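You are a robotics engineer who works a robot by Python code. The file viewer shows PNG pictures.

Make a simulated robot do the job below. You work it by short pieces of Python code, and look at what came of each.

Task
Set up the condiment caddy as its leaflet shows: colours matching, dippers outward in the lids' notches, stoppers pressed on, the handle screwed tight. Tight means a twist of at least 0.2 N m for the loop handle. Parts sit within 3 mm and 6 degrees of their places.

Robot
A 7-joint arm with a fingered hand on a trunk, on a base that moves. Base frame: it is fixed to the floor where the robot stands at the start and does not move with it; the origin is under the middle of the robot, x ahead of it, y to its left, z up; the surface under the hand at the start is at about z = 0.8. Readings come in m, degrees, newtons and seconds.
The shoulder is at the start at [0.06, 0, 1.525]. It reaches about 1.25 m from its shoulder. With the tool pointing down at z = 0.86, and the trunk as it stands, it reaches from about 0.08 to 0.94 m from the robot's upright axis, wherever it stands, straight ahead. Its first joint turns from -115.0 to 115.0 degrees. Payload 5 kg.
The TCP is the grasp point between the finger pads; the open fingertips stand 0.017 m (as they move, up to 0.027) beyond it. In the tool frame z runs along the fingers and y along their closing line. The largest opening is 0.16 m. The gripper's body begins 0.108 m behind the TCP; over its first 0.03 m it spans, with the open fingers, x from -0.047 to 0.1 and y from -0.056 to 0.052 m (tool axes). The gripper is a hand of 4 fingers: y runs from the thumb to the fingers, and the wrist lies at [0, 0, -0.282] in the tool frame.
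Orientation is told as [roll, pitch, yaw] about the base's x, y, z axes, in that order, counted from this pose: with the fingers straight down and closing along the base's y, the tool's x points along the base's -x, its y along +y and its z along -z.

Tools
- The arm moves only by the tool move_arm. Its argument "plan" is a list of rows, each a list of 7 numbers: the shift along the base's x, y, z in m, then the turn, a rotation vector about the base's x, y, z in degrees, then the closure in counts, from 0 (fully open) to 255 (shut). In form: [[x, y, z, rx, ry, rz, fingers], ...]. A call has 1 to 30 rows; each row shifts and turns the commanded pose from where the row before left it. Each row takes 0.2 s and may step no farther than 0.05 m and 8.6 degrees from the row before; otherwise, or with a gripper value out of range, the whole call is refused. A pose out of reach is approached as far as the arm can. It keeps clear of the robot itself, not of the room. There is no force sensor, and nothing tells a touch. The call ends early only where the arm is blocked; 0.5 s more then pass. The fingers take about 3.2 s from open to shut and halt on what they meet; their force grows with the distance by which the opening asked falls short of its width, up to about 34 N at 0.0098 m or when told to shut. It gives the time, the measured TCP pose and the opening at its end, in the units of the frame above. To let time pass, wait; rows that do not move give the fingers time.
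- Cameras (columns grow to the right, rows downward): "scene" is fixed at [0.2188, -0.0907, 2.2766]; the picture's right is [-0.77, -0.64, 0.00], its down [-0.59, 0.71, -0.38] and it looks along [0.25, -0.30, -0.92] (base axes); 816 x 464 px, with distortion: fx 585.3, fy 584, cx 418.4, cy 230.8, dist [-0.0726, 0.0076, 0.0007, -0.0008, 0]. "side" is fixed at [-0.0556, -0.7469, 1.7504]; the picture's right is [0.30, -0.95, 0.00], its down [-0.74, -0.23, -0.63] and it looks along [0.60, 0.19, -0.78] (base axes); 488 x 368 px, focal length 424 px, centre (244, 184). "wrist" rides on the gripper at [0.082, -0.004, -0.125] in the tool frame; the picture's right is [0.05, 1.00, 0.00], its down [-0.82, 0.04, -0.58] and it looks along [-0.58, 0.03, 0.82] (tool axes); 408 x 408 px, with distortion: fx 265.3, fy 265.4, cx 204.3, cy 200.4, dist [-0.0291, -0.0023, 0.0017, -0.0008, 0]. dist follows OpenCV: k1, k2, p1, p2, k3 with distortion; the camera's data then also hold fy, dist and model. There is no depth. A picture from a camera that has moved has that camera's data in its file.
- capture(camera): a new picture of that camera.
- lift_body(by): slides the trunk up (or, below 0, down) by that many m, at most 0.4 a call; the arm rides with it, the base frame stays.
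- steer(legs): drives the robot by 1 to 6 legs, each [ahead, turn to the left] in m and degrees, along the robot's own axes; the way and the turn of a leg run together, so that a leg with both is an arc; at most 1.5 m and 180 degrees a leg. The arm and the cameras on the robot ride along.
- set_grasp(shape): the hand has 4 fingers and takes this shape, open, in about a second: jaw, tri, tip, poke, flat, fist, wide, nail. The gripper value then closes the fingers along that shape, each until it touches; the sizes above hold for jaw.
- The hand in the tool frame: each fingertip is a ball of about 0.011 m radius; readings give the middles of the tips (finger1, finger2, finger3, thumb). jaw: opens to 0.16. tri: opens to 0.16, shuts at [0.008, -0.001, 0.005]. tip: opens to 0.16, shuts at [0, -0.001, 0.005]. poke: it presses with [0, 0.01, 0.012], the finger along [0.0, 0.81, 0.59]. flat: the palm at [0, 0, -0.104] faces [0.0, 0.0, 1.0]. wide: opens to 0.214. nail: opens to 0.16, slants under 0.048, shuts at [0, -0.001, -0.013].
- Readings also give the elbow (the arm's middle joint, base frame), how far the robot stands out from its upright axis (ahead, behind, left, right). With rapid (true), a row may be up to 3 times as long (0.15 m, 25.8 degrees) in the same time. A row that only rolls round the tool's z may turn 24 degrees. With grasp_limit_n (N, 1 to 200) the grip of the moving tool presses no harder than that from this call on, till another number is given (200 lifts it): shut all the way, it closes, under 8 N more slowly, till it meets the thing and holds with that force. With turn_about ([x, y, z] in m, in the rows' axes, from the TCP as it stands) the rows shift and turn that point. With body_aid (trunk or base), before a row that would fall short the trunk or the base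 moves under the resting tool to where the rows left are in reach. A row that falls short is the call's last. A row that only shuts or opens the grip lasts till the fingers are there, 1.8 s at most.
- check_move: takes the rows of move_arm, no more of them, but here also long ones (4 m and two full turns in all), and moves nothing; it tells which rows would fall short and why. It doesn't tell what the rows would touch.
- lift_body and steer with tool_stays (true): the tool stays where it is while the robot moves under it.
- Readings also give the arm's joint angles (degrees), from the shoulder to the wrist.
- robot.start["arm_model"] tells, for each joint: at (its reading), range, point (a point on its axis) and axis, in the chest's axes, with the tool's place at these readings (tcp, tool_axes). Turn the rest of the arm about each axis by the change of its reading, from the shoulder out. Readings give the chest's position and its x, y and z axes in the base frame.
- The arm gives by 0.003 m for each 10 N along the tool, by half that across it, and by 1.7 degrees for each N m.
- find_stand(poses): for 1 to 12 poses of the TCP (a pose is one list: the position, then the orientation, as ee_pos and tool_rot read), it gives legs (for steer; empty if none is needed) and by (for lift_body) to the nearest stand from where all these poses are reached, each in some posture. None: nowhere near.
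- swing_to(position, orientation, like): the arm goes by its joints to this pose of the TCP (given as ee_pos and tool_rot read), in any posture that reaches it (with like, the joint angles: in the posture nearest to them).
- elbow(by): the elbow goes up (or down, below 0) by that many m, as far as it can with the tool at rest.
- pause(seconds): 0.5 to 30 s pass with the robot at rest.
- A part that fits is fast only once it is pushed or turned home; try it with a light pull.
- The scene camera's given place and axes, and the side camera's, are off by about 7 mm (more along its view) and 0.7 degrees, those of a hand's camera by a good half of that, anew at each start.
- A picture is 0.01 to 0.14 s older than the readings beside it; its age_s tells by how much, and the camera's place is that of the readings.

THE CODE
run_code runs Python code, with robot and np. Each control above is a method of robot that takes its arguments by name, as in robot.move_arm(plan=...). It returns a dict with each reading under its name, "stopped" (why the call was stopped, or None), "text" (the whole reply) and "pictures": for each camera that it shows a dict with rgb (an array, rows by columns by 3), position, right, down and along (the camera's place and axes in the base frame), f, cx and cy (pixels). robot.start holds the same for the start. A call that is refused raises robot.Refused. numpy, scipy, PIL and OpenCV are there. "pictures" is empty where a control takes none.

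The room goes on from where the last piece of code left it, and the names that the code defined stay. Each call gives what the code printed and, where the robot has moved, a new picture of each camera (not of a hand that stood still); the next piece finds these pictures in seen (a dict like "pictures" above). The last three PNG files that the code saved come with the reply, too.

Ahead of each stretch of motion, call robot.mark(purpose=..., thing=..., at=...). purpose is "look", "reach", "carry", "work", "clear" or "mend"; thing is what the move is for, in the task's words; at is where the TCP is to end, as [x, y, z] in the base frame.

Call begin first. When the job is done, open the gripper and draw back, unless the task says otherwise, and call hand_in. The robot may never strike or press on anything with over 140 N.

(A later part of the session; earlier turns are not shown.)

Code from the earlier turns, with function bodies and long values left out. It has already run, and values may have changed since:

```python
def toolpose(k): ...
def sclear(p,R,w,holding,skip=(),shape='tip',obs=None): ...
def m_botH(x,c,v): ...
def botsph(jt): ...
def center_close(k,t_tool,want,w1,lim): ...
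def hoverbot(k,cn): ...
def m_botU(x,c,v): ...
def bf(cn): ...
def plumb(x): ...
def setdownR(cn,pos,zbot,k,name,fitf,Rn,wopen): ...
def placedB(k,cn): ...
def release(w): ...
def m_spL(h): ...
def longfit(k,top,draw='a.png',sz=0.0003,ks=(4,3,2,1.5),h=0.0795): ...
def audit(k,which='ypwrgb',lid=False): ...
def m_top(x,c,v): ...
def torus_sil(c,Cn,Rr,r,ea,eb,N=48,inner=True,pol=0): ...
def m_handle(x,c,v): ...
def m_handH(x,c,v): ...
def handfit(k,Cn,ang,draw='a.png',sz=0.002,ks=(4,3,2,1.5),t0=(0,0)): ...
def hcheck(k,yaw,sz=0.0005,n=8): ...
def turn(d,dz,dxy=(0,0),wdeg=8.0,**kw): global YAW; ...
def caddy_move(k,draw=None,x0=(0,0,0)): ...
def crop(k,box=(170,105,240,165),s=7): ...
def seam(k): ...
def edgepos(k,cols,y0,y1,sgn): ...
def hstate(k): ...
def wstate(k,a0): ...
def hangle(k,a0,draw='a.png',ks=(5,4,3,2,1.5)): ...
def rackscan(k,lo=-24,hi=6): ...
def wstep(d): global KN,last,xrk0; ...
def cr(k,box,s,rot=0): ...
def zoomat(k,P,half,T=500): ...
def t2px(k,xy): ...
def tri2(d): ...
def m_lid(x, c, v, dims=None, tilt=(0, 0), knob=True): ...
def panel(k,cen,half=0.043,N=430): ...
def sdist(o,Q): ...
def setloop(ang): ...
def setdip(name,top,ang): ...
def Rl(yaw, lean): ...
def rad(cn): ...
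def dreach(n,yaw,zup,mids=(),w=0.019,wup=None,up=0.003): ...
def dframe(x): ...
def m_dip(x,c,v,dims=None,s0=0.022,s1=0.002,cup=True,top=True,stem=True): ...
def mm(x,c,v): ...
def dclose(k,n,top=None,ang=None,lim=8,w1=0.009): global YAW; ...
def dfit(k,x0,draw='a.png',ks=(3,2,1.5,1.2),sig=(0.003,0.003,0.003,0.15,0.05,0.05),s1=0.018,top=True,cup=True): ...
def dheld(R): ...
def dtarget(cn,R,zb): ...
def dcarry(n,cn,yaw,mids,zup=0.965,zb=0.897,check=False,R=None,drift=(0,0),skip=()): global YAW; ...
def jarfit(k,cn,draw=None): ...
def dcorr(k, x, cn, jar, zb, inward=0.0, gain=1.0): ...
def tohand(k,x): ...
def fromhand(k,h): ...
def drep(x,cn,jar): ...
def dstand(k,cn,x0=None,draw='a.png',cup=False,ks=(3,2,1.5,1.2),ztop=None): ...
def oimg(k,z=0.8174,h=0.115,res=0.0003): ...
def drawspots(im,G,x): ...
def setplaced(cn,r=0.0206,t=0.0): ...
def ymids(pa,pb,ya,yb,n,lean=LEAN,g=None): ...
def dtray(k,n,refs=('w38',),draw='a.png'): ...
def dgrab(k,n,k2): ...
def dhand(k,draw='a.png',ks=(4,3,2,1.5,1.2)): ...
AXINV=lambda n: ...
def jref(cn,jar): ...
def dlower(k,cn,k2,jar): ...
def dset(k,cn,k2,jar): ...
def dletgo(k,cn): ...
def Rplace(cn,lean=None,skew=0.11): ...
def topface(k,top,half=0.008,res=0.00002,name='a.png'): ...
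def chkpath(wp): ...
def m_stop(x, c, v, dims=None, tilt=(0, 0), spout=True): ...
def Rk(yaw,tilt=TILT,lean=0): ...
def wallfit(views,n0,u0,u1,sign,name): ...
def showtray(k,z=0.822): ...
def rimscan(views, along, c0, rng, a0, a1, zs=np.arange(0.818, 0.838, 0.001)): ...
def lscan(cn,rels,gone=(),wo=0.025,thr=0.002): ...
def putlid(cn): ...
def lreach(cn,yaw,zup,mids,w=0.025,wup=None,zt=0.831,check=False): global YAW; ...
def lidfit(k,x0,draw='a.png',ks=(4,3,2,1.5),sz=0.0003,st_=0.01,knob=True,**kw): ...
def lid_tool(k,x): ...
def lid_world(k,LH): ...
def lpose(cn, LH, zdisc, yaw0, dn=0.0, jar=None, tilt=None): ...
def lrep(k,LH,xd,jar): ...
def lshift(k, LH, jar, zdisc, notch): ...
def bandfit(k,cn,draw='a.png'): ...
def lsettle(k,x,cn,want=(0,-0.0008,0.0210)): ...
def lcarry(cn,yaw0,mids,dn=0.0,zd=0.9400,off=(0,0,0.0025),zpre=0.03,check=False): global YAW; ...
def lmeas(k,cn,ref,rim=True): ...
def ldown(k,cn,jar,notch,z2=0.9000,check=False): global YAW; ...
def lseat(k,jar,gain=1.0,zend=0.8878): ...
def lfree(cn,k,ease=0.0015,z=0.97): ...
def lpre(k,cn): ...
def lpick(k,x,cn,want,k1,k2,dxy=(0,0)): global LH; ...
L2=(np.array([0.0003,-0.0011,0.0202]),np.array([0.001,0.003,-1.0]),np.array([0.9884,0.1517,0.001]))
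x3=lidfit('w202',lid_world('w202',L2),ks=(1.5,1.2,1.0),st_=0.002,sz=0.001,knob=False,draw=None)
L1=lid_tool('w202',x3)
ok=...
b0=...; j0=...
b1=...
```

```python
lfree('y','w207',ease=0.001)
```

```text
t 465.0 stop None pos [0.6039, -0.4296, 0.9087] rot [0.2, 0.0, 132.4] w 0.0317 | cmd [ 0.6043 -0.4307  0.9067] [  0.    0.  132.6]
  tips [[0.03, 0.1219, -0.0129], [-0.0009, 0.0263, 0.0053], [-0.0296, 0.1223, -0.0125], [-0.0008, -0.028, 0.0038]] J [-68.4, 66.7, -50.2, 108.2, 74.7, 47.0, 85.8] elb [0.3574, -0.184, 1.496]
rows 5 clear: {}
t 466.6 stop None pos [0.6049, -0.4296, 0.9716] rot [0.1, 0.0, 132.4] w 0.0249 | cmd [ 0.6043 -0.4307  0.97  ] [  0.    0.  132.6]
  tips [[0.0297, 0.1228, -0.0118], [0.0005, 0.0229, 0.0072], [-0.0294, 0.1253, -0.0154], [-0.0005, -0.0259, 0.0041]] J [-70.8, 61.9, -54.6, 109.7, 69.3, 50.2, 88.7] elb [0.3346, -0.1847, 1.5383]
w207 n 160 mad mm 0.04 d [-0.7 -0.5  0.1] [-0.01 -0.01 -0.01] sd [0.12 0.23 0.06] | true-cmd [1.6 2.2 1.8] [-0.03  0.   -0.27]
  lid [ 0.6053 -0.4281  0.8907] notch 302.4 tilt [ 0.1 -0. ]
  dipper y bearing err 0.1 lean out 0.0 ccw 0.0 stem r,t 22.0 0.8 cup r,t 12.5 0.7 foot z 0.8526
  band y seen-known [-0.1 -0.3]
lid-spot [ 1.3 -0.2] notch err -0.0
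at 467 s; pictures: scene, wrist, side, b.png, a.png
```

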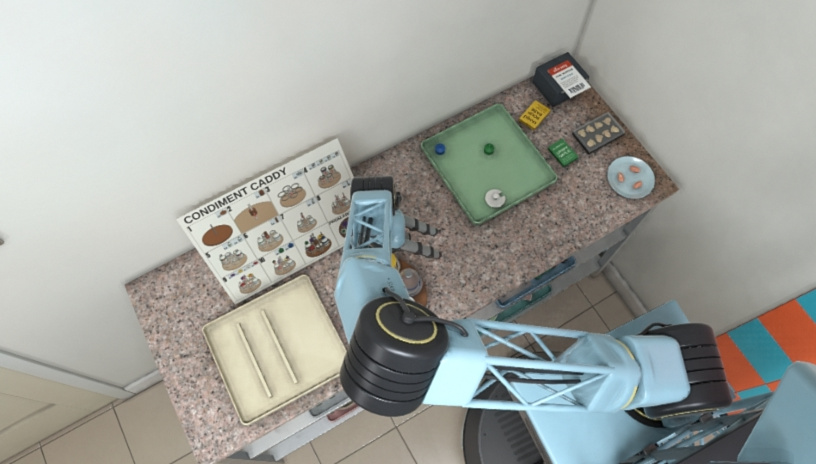

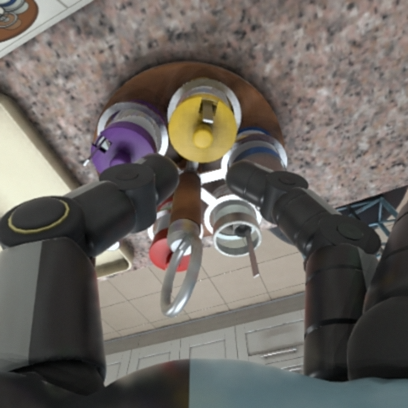

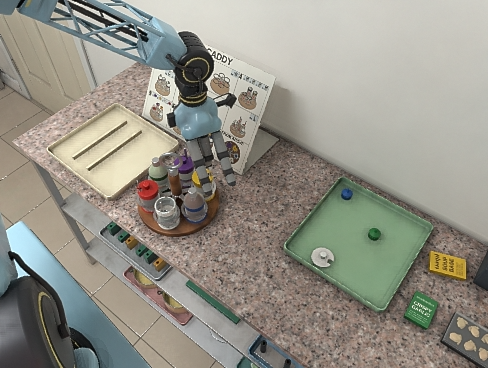

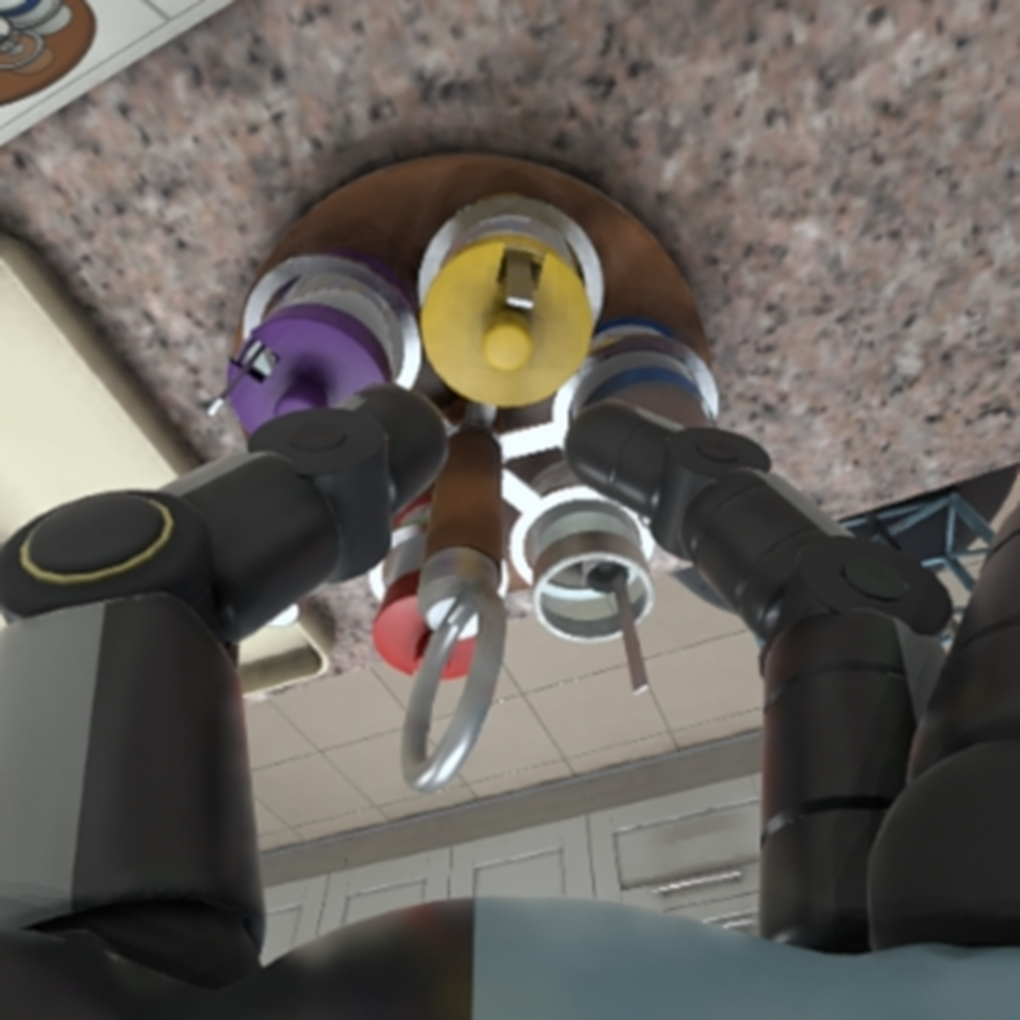

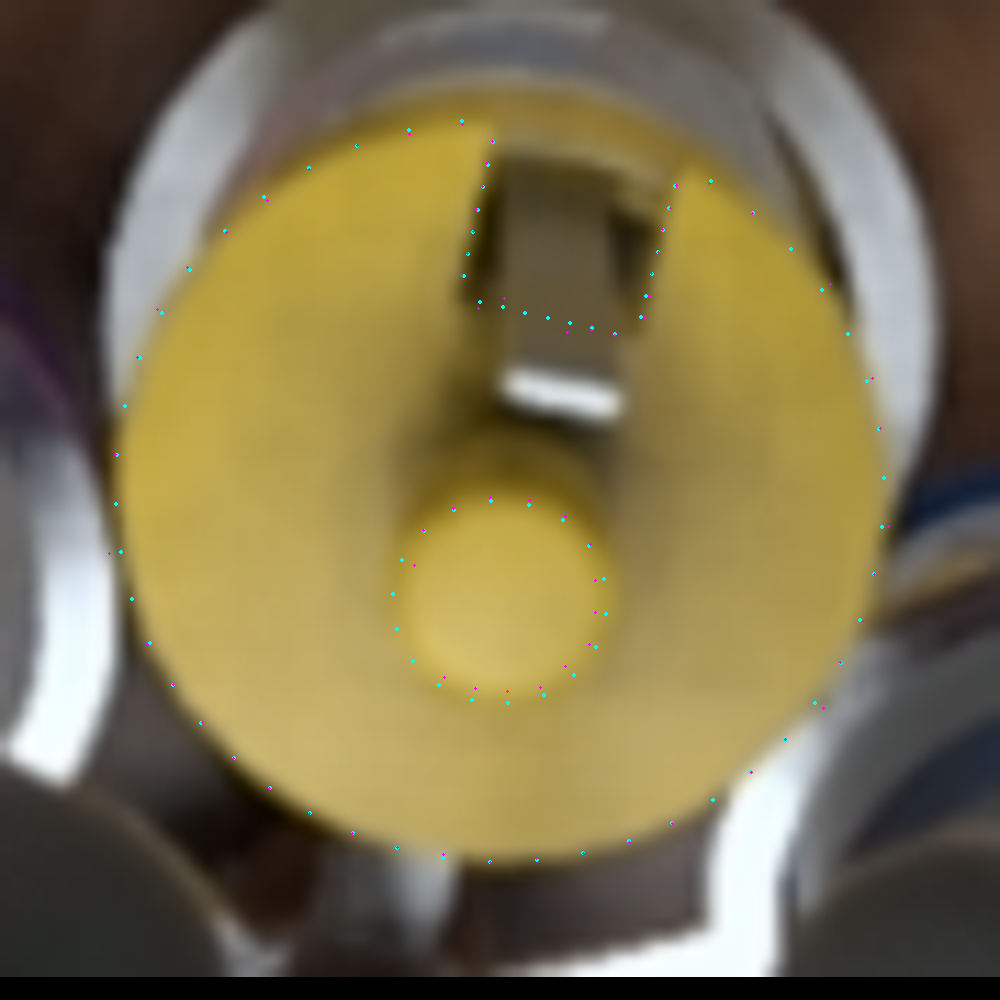

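```python
ok=lreach('w',-272,0.975,[(np.array([0.595,-0.50,0.985]),Rk(-235,1),None),(np.array([0.53,-0.70,0.95]),Rk(-266,3),None)],zt=0.833)
if ok: xa=lpre('w208','w')
```

```text
rows 15 clear: {'gF': (8.0, 14, [0.0, 0.03, -0.002]), 'gfloor': (11.6, 14, [0.0, -0.025, 0.004]), 'lwk': (4.8, 14, [0.0, -0.025, 0.004])}
every row is in reach
t 469.8 stop None pos [0.5048, -0.7796, 0.8347] rot [3.4, -0.2, 87.9] w 0.0248 | cmd [ 0.5057 -0.7807  0.833 ] [ 3.3  0.  88. ]
  tips [[0.0297, 0.1228, -0.0118], [0.0005, 0.0229, 0.0072], [-0.0307, 0.1247, -0.0144], [-0.0005, -0.0259, 0.0041]] J [-36.3, 77.8, -52.3, 105.1, 82.1, 51.1, 94.9] elb [0.4784, -0.4225, 1.4038]
w208 n 160 mad mm 0.04 d [ 0.4  0.7 -0.9] [-0.08 -0.01 -0.07] sd [0.12 0.1  0.12] | true-cmd [0.6 1.7 0.8] [ 0.14  0.12 -0.21]
  lid [ 0.5058 -0.7809  0.8105] notch -111.9 tilt [0. 0.]
  lid [ 0.5057 -0.7814  0.8112] notch -111.5 tilt [0.1 0.1]
(array([ 0.0025, -0.0008,  0.0225]), array([-0.0037,  0.0588, -0.9983]), array([0.9436, 0.3306, 0.016 ])) [ 0.5063 -0.7789  0.8338]
at 470 s; pictures: scene, wrist, side, b.png, a.png
```

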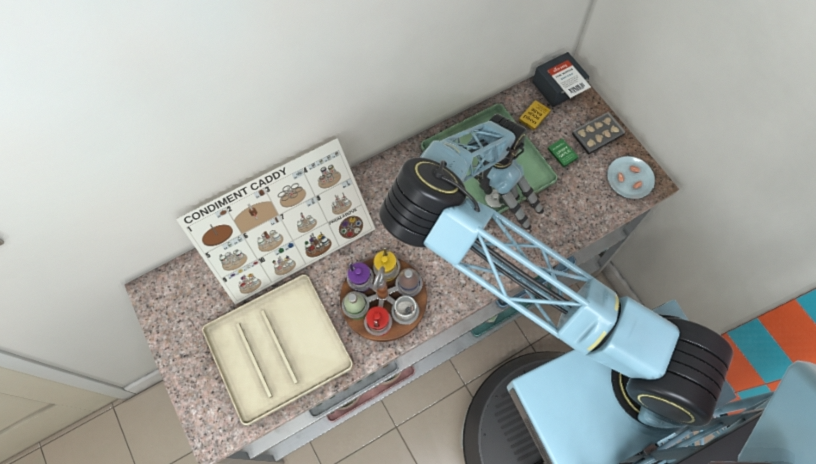

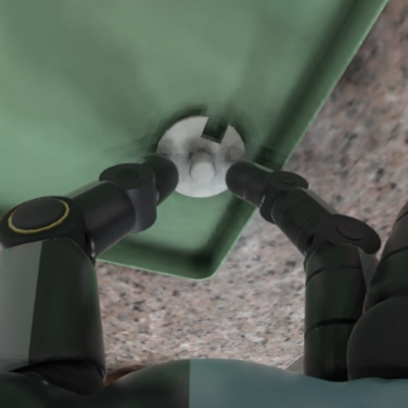

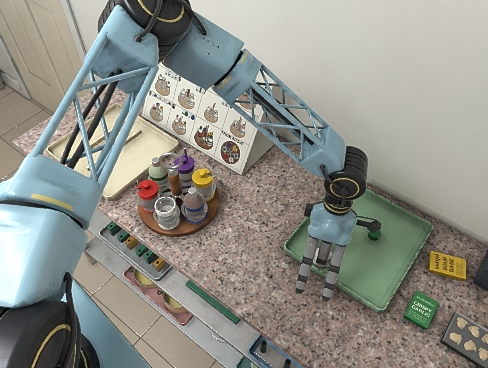

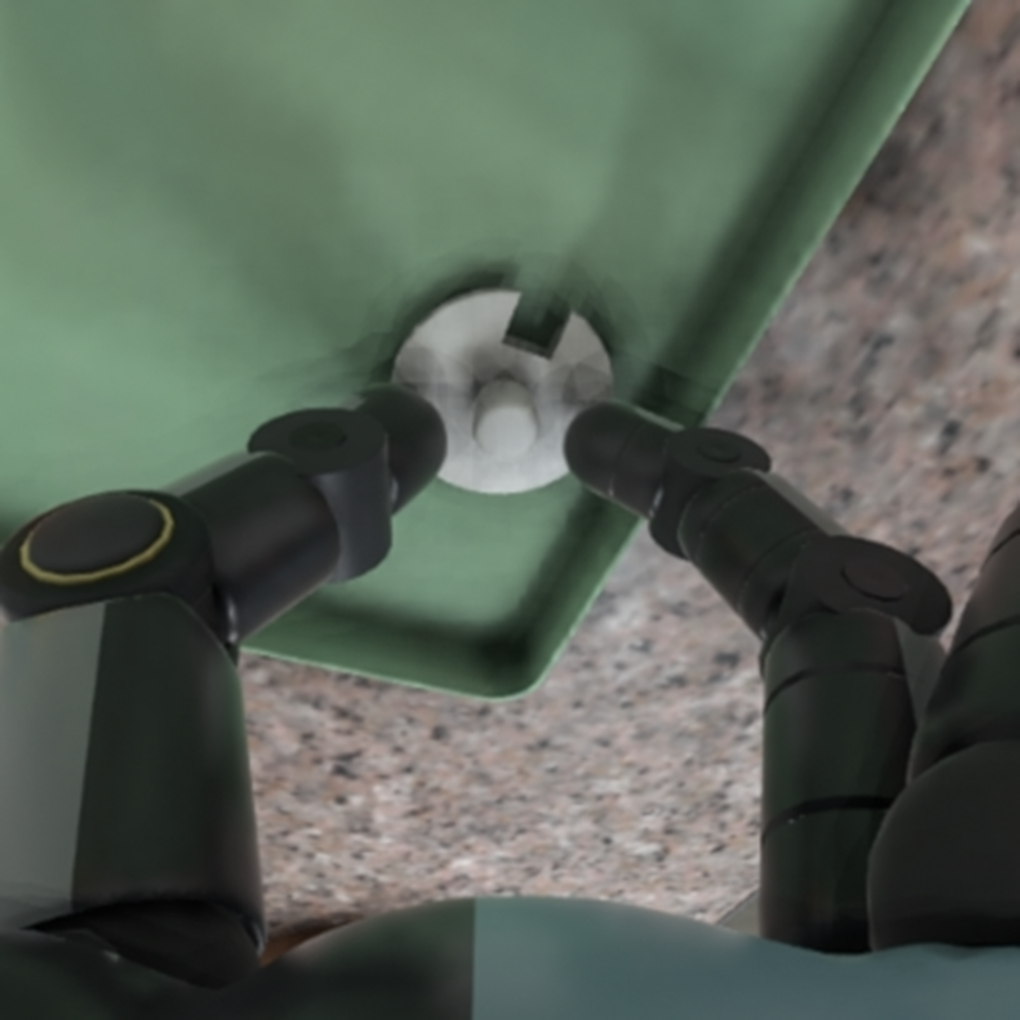

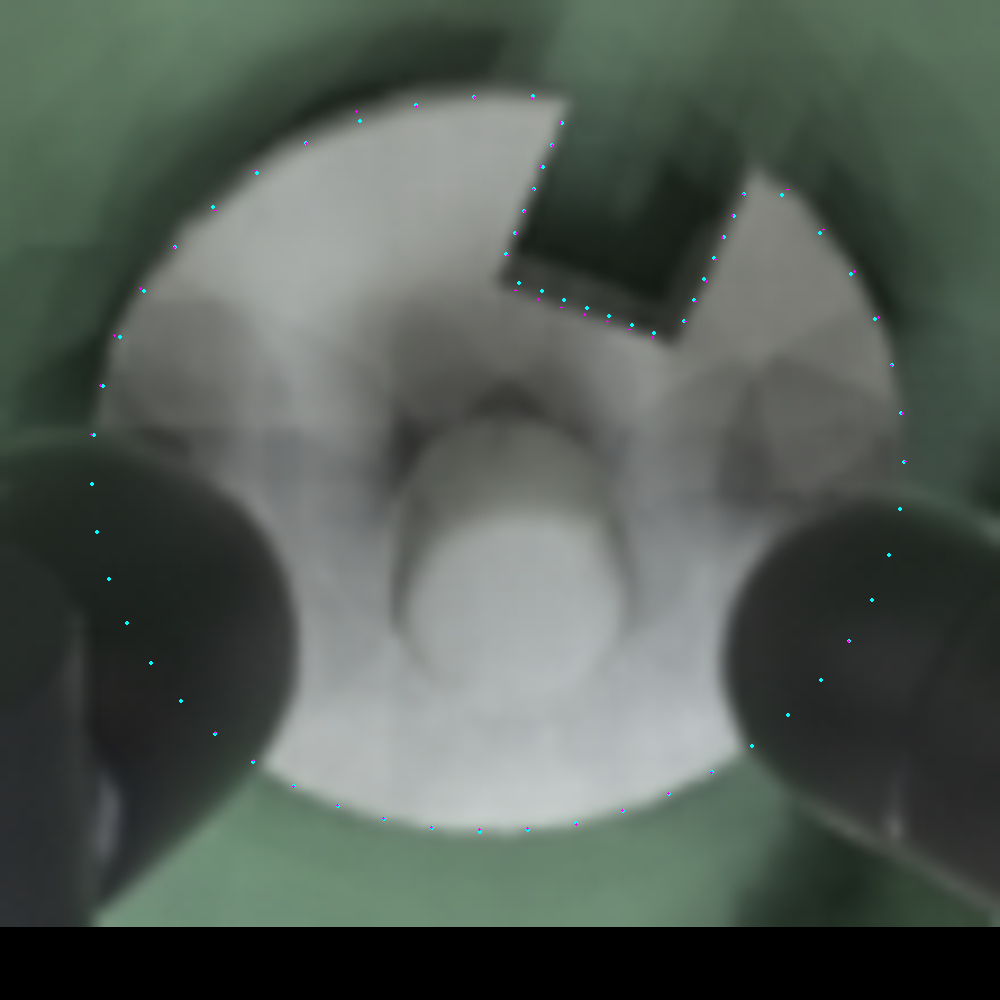

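```python
xa=np.r_[0.5058,-0.7808,0.8103,np.radians(-111.6),0,0]
p,R=toolpose('w208'); tgt=p+R@(np.array([0.002,0,0.0027]))
print(sclear(tgt,R,0.025,False,skip=['lw','lwk']),sclear(tgt,R,0.012,True,skip=['lw','lwk']))
lpick('w208',xa,'w',(0.0,-0.0009,0.0207),'w209','w210',dxy=(0,0.002))
```

```text
(np.float64(0.007108004233598352), 'gF') (np.float64(0.010007818308505789), 'gfloor')
shift [-0.2 -1.9 -2.8]
t 470.4 stop None pos [0.5051, -0.7804, 0.8316] rot [3.3, -0.1, 87.8] w 0.0248 | cmd [ 0.5056 -0.7826  0.8302] [ 3.3  0.  88. ]
  tips [[0.0297, 0.1228, -0.0118], [0.0005, 0.0229, 0.0072], [-0.0307, 0.1247, -0.0144], [-0.0005, -0.0259, 0.0041]] J [-36.1, 78.0, -52.1, 104.9, 82.2, 50.9, 94.8] elb [0.4795, -0.4255, 1.4072]
t 471.5 stop None pos [0.505, -0.7801, 0.8316] rot [3.2, -0.2, 87.9] w 0.0126 | cmd [ 0.5056 -0.7826  0.8302] [ 3.3  0.  88. ]
  tips [[0.0298, 0.1116, -0.0055], [0.0005, 0.015, 0.0061], [-0.0301, 0.1167, -0.008], [-0.0004, -0.0182, 0.0035]] J [-36.1, 78.0, -52.1, 104.9, 82.3, 50.9, 94.8] elb [0.4795, -0.4255, 1.4072]
w209 n 160 mad mm 0.04 d [ 0.1 -0.   0.1] [ 0.11  0.07 -0.08] sd [0.12 0.11 0.13] | true-cmd [0.8 2.4 0.9] [ 0.09  0.08 -0.22]
  lid [ 0.5063 -0.7817  0.8129] notch -115.4 tilt [0. 0.]
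(array([ 0.0015, -0.001 ,  0.0182]), array([-0.0017,  0.0587, -0.9983]), array([0.9196, 0.3923, 0.0215]))
t 473.0 stop None pos [0.5046, -0.7779, 0.8813] rot [3.2, -0.2, 87.9] w 0.0113 | cmd [ 0.5056 -0.7806  0.8802] [ 3.3  0.  88. ]
  tips [[0.0291, 0.098, 0.0028], [0.0005, 0.015, 0.0061], [-0.0294, 0.0953, 0.0038], [-0.0004, -0.0182, 0.0035]] J [-37.9, 73.8, -55.0, 107.7, 78.7, 52.8, 95.8] elb [0.4685, -0.4092, 1.4395]
w210 n 160 mad mm 0.03 d [ 1.3 -0.1  0.6] [ 0.   -0.06 -0.06] sd [0.11 0.07 0.1 ] | true-cmd [-0.7  3.   0.4] [ 0.1   0.05 -0.24]
  lid [ 0.5046 -0.7774  0.8603] notch -114.3 tilt [0.  0.1]
(array([-0.0002, -0.001 ,  0.0202]), array([-0.0036,  0.0584, -0.9983]), array([0.9265, 0.3758, 0.0187]))
at 473 s; pictures: scene, wrist, side, a.png, b.png
```

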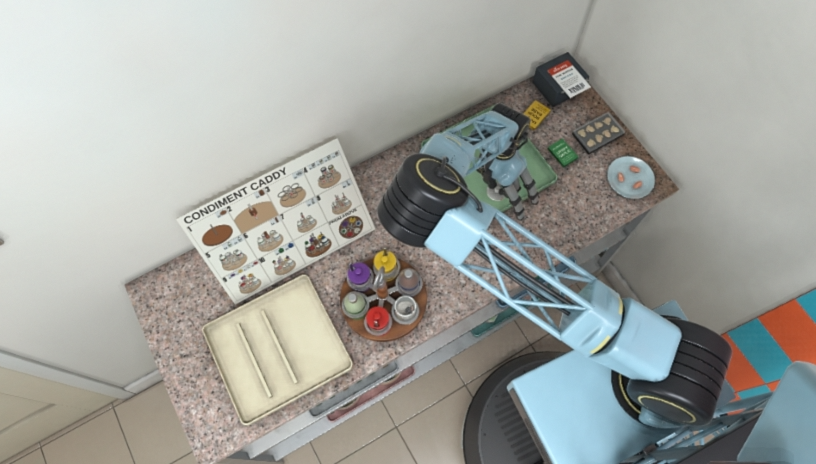

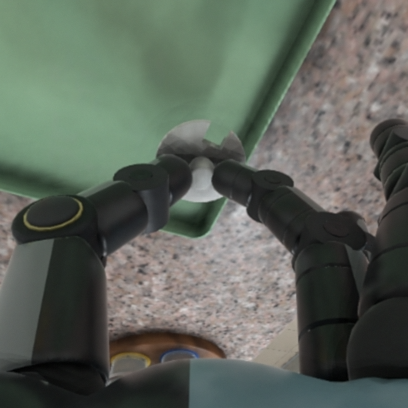

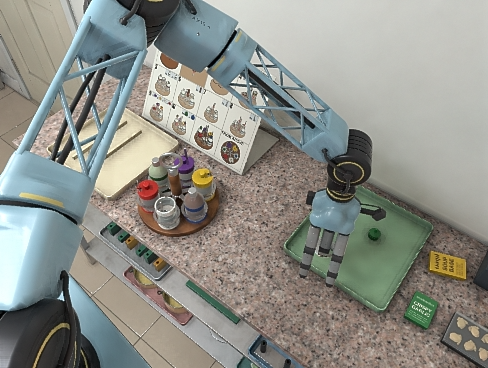

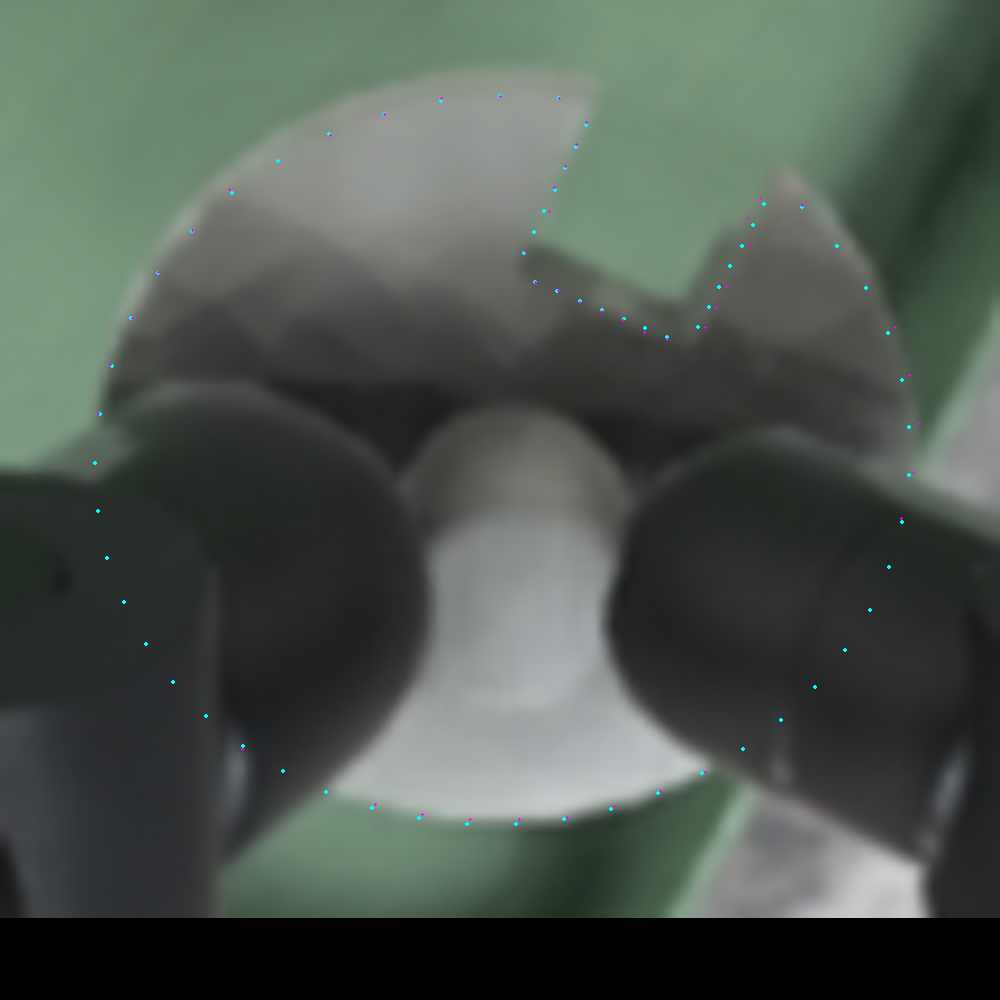

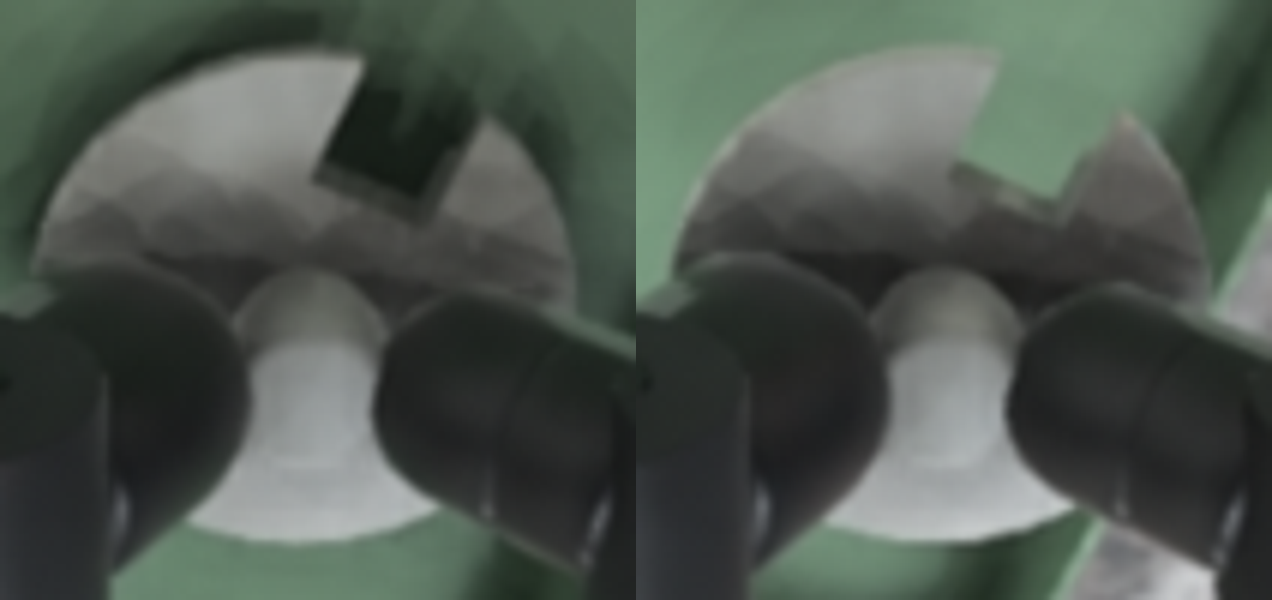

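```python
LH=(np.array([-0.0001,-0.0010,0.0207]),np.array([-0.002,0.0585,-0.9983]),np.array([0.924,0.382,0.02]))
pe,Re,ye=lpose('w',LH,0.889,21.5); print(ye,[ (round(sclear(pe+[0,0,h],Re,0.0115,True,skip=['jw'])[0]*1000,1),sclear(pe+[0,0,h],Re,0.0115,True,skip=['jw'])[1]) for h in (0,0.01,0.02,0.03)],[sclear(pe+[0,0,h],Re,0.025,False,skip=['jw']) for h in (0,0.02)])
ok=lcarry('w',21.5,[(np.array([0.50,-0.745,0.945]),Rk(-235),None),(np.array([0.485,-0.65,0.99]),Rk(-130),None),(np.array([0.475,-0.55,1.0]),Rk(-35),None),(np.array([0.478,-0.45,1.0]),Rk(15),None)],off=(-0.0005,0.003,0.002),zd=0.9415,check=True)
```

```text
24.98096080262394 [(np.float64(7.9), 'Dw'), (np.float64(7.8), 'Dw'), (np.float64(7.8), 'Dw'), (np.float64(10.5), 'Dw')] [(np.float64(0.010950455269729764), 'Dw'), (np.float64(0.010949414195240401), 'Dw')]
[ 0.4924 -0.3721  0.9602] 24.98096080262394
rows 45 clear: {'Dw': (5.7, 44, [0.019, 0.011, 0.024])}
every row is in reach
at 473 s; pictures: scene, wrist, side
```

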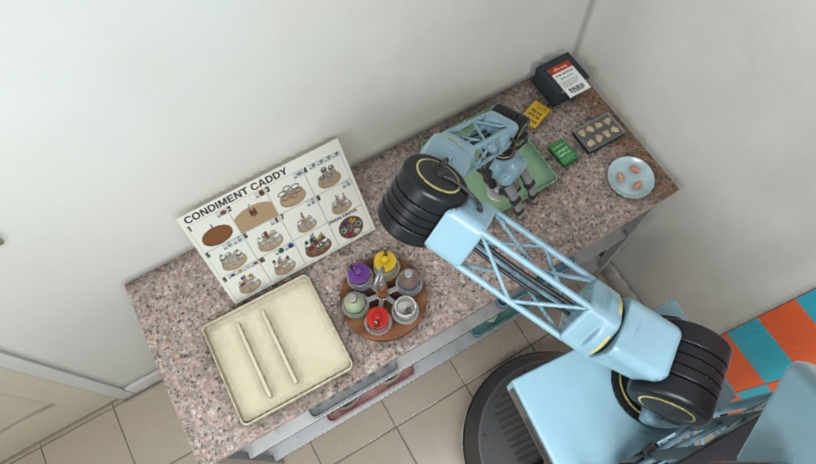

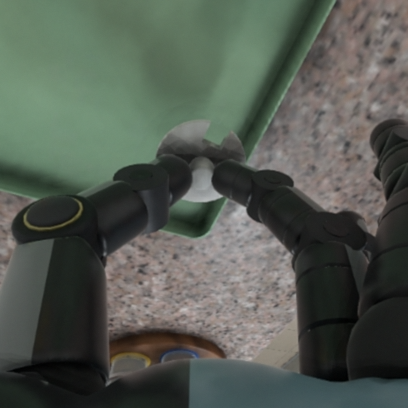

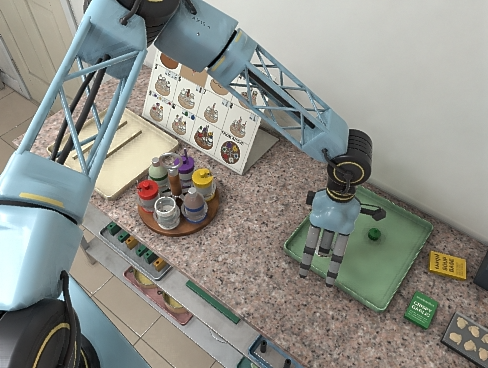

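```python
ok=lcarry('w',21.5,[(np.array([0.50,-0.745,0.945]),Rk(-235),None),(np.array([0.485,-0.65,0.99]),Rk(-130),None),(np.array([0.475,-0.55,1.0]),Rk(-35),None),(np.array([0.478,-0.45,1.0]),Rk(15),None)],off=(-0.0005,0.003,0.002),zd=0.9415)
if ok: xd,j0,b0=lmeas('w211','w','w210')
```

```text
[ 0.4924 -0.3721  0.9602] 24.98096080262394
rows 45 clear: {'Dw': (5.7, 44, [0.019, 0.011, 0.024])}
every row is in reach
t 482.1 stop None pos [0.4934, -0.3708, 0.9649] rot [3.5, -0.1, 24.8] w 0.0113 | cmd [ 0.4924 -0.3721  0.9602] [ 3.3  0.  25. ]
  tips [[0.0301, 0.0946, 0.0043], [0.0005, 0.015, 0.0061], [-0.0294, 0.0953, 0.0038], [-0.0004, -0.0182, 0.0035]] J [-44.8, 40.6, -10.1, 124.5, 32.1, 18.8, -135.2] elb [0.3281, -0.3681, 1.6771]
w211 n 84 mad mm 0.07 d [ 0.2 -1.  -0.5] [-0.03 -0.    0.05] sd [0.11 0.13 0.17] | true-cmd [-0.3  0.8  3.4] [ 0.09 -0.1  -0.18]
  dipper w bearing err -2.3 lean out 0.0 ccw 0.0 stem r,t 21.8 2.2 cup r,t 12.3 2.6 foot z 0.8525
  jar w seen-known [-0.7 -0.3] to spot [-0.6  0.3]
  band w seen-known [-0.6 -1.2]
  lid [ 0.4922 -0.371   0.9429] notch -177.7 tilt [-0.  0.] | jar-lid (e,t) [ 0.9 -1.9] stem in lid (e,t) [22.   0.1]
at 482 s; pictures: scene, wrist, side, c.png, a.png, b.png
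```

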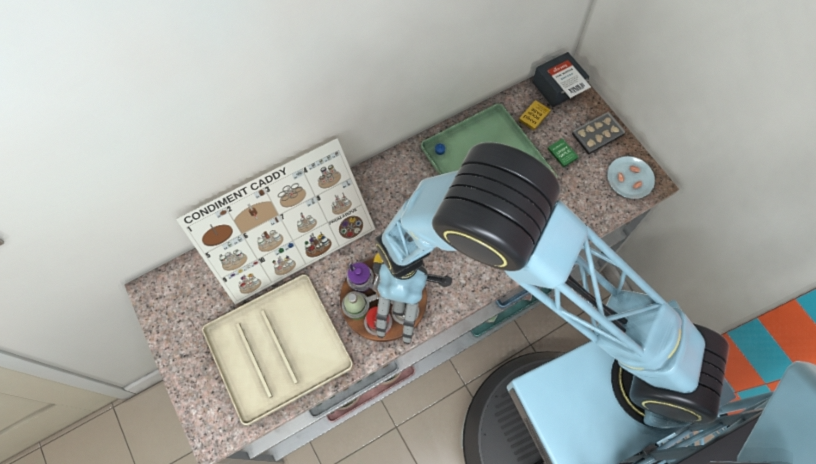

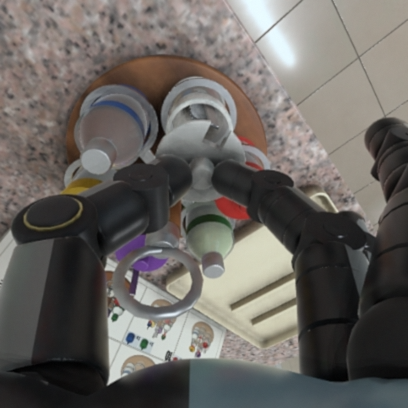

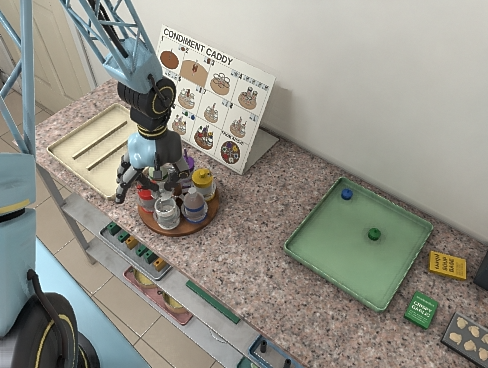

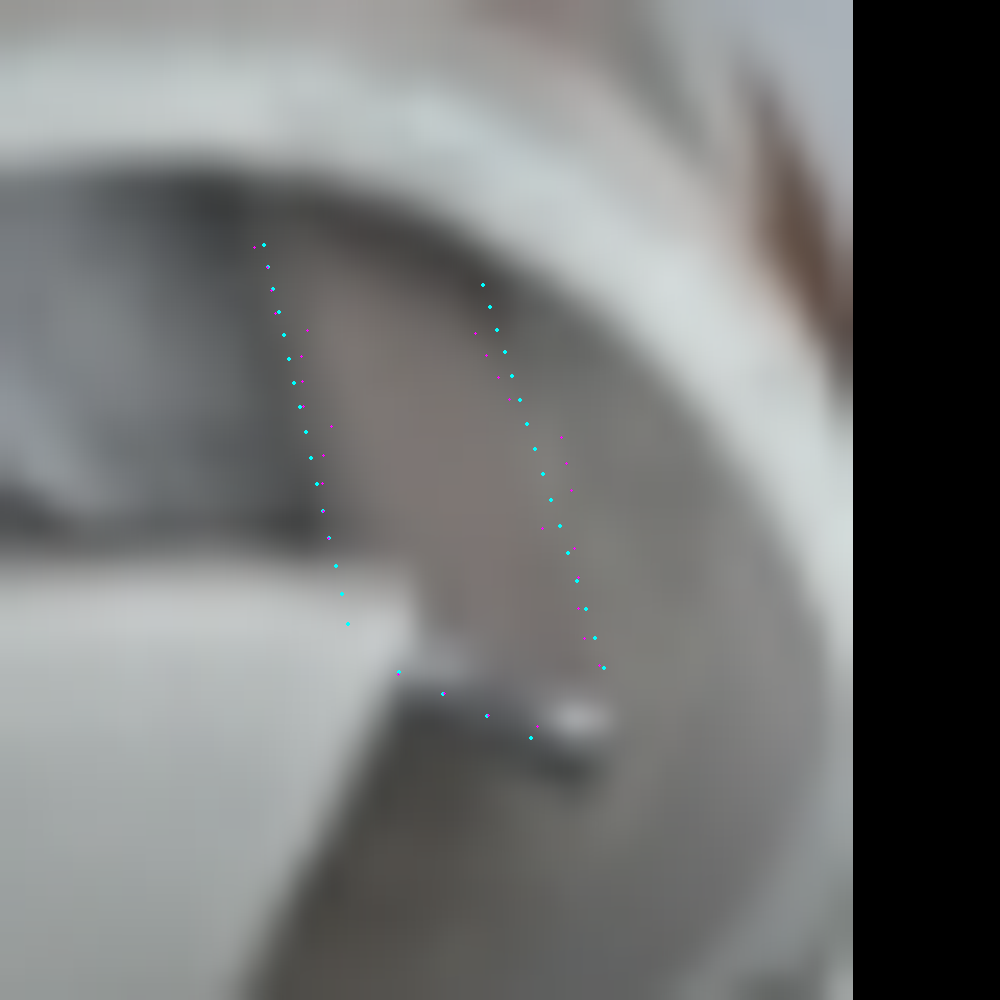

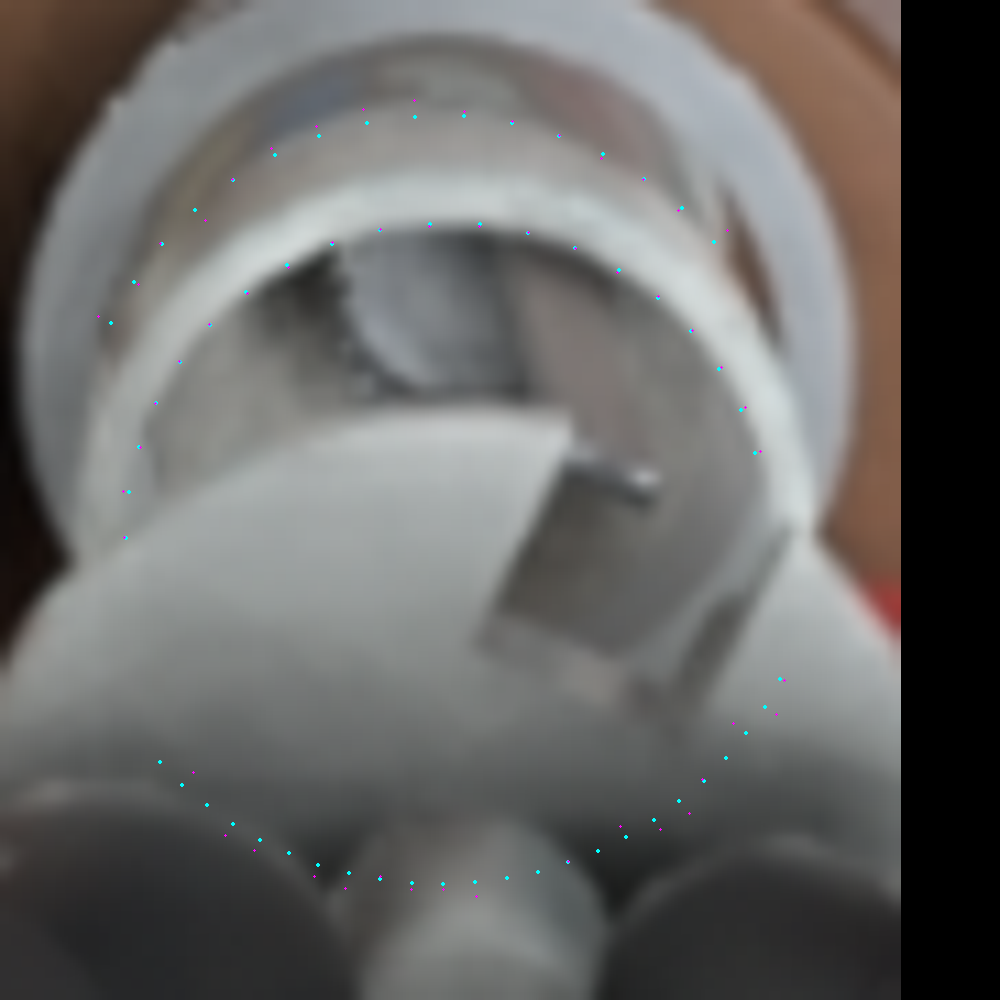

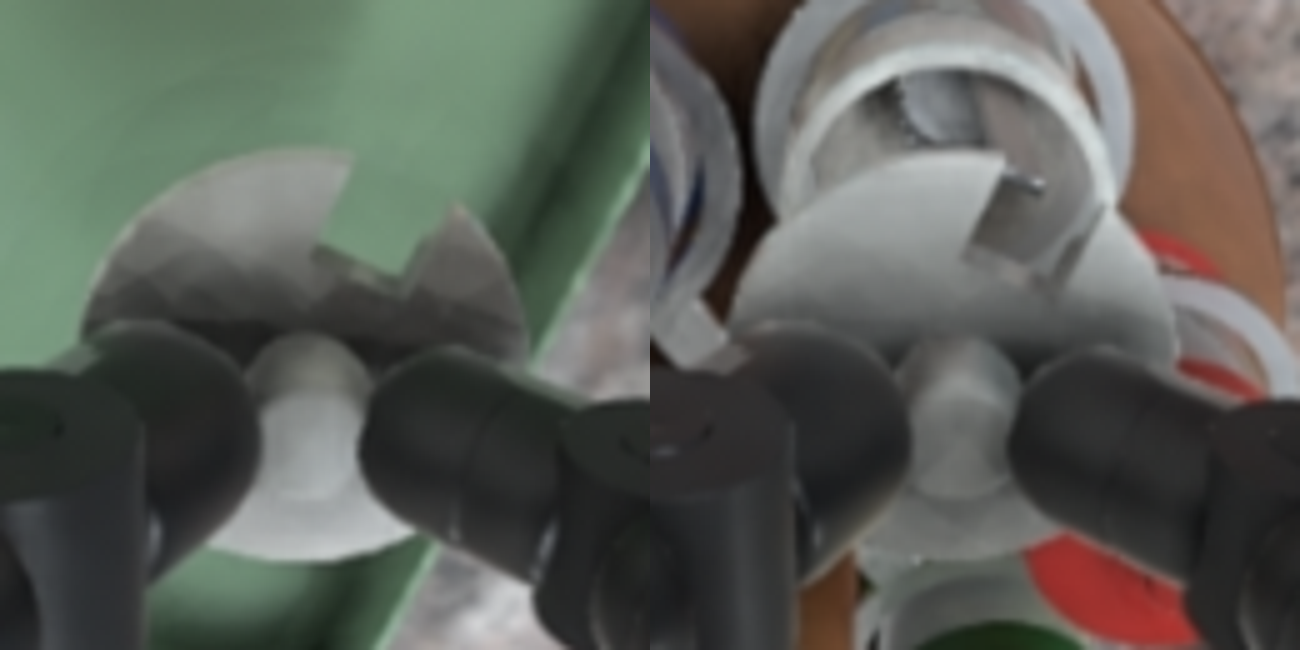

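```python
if ldown('w211','w',j0+[0,-0.0004],184.3): xd,_,b1=lmeas('w212','w','w211',rim=False)
```

```text
rows 7 clear: {'bb3': (10.9, 6, [0.0, -0.038, -0.036]), 'Dw': (5.9, 4, [0.0, 0.016, 0.006])}
t 484.1 stop None pos [0.4914, -0.3685, 0.9201] rot [3.2, -0.1, 26.9] w 0.0113 | cmd [ 0.4915 -0.3707  0.9174] [ 3.3  0.  27. ]
  tips [[0.0301, 0.0946, 0.0043], [0.0005, 0.015, 0.0061], [-0.0294, 0.0953, 0.0038], [-0.0004, -0.0182, 0.0035]] J [-41.5, 45.6, -5.9, 123.2, 31.8, 14.3, -137.2] elb [0.3603, -0.3801, 1.6399]
no matches
w212 model d [ 0.5 -0.1  0.2] [ 0.14  0.24 -0.02] | true-cmd [0.4 2.  2.1] [0.0239]
  dipper w bearing err 0.2 lean out 0.0 ccw 0.0 stem r,t 20.0 1.4 cup r,t 10.6 1.4 foot z 0.8525
  band w seen-known [0.1 0. ]
  lid [ 0.4918 -0.3683  0.8987] notch -175.7 tilt [ 0.3 -0.1] | jar-lid (e,t) [-0.2  0.5] stem in lid (e,t) [20.   1.3]
at 484 s; pictures: scene, wrist, side, c.png, a.png, b.png
```

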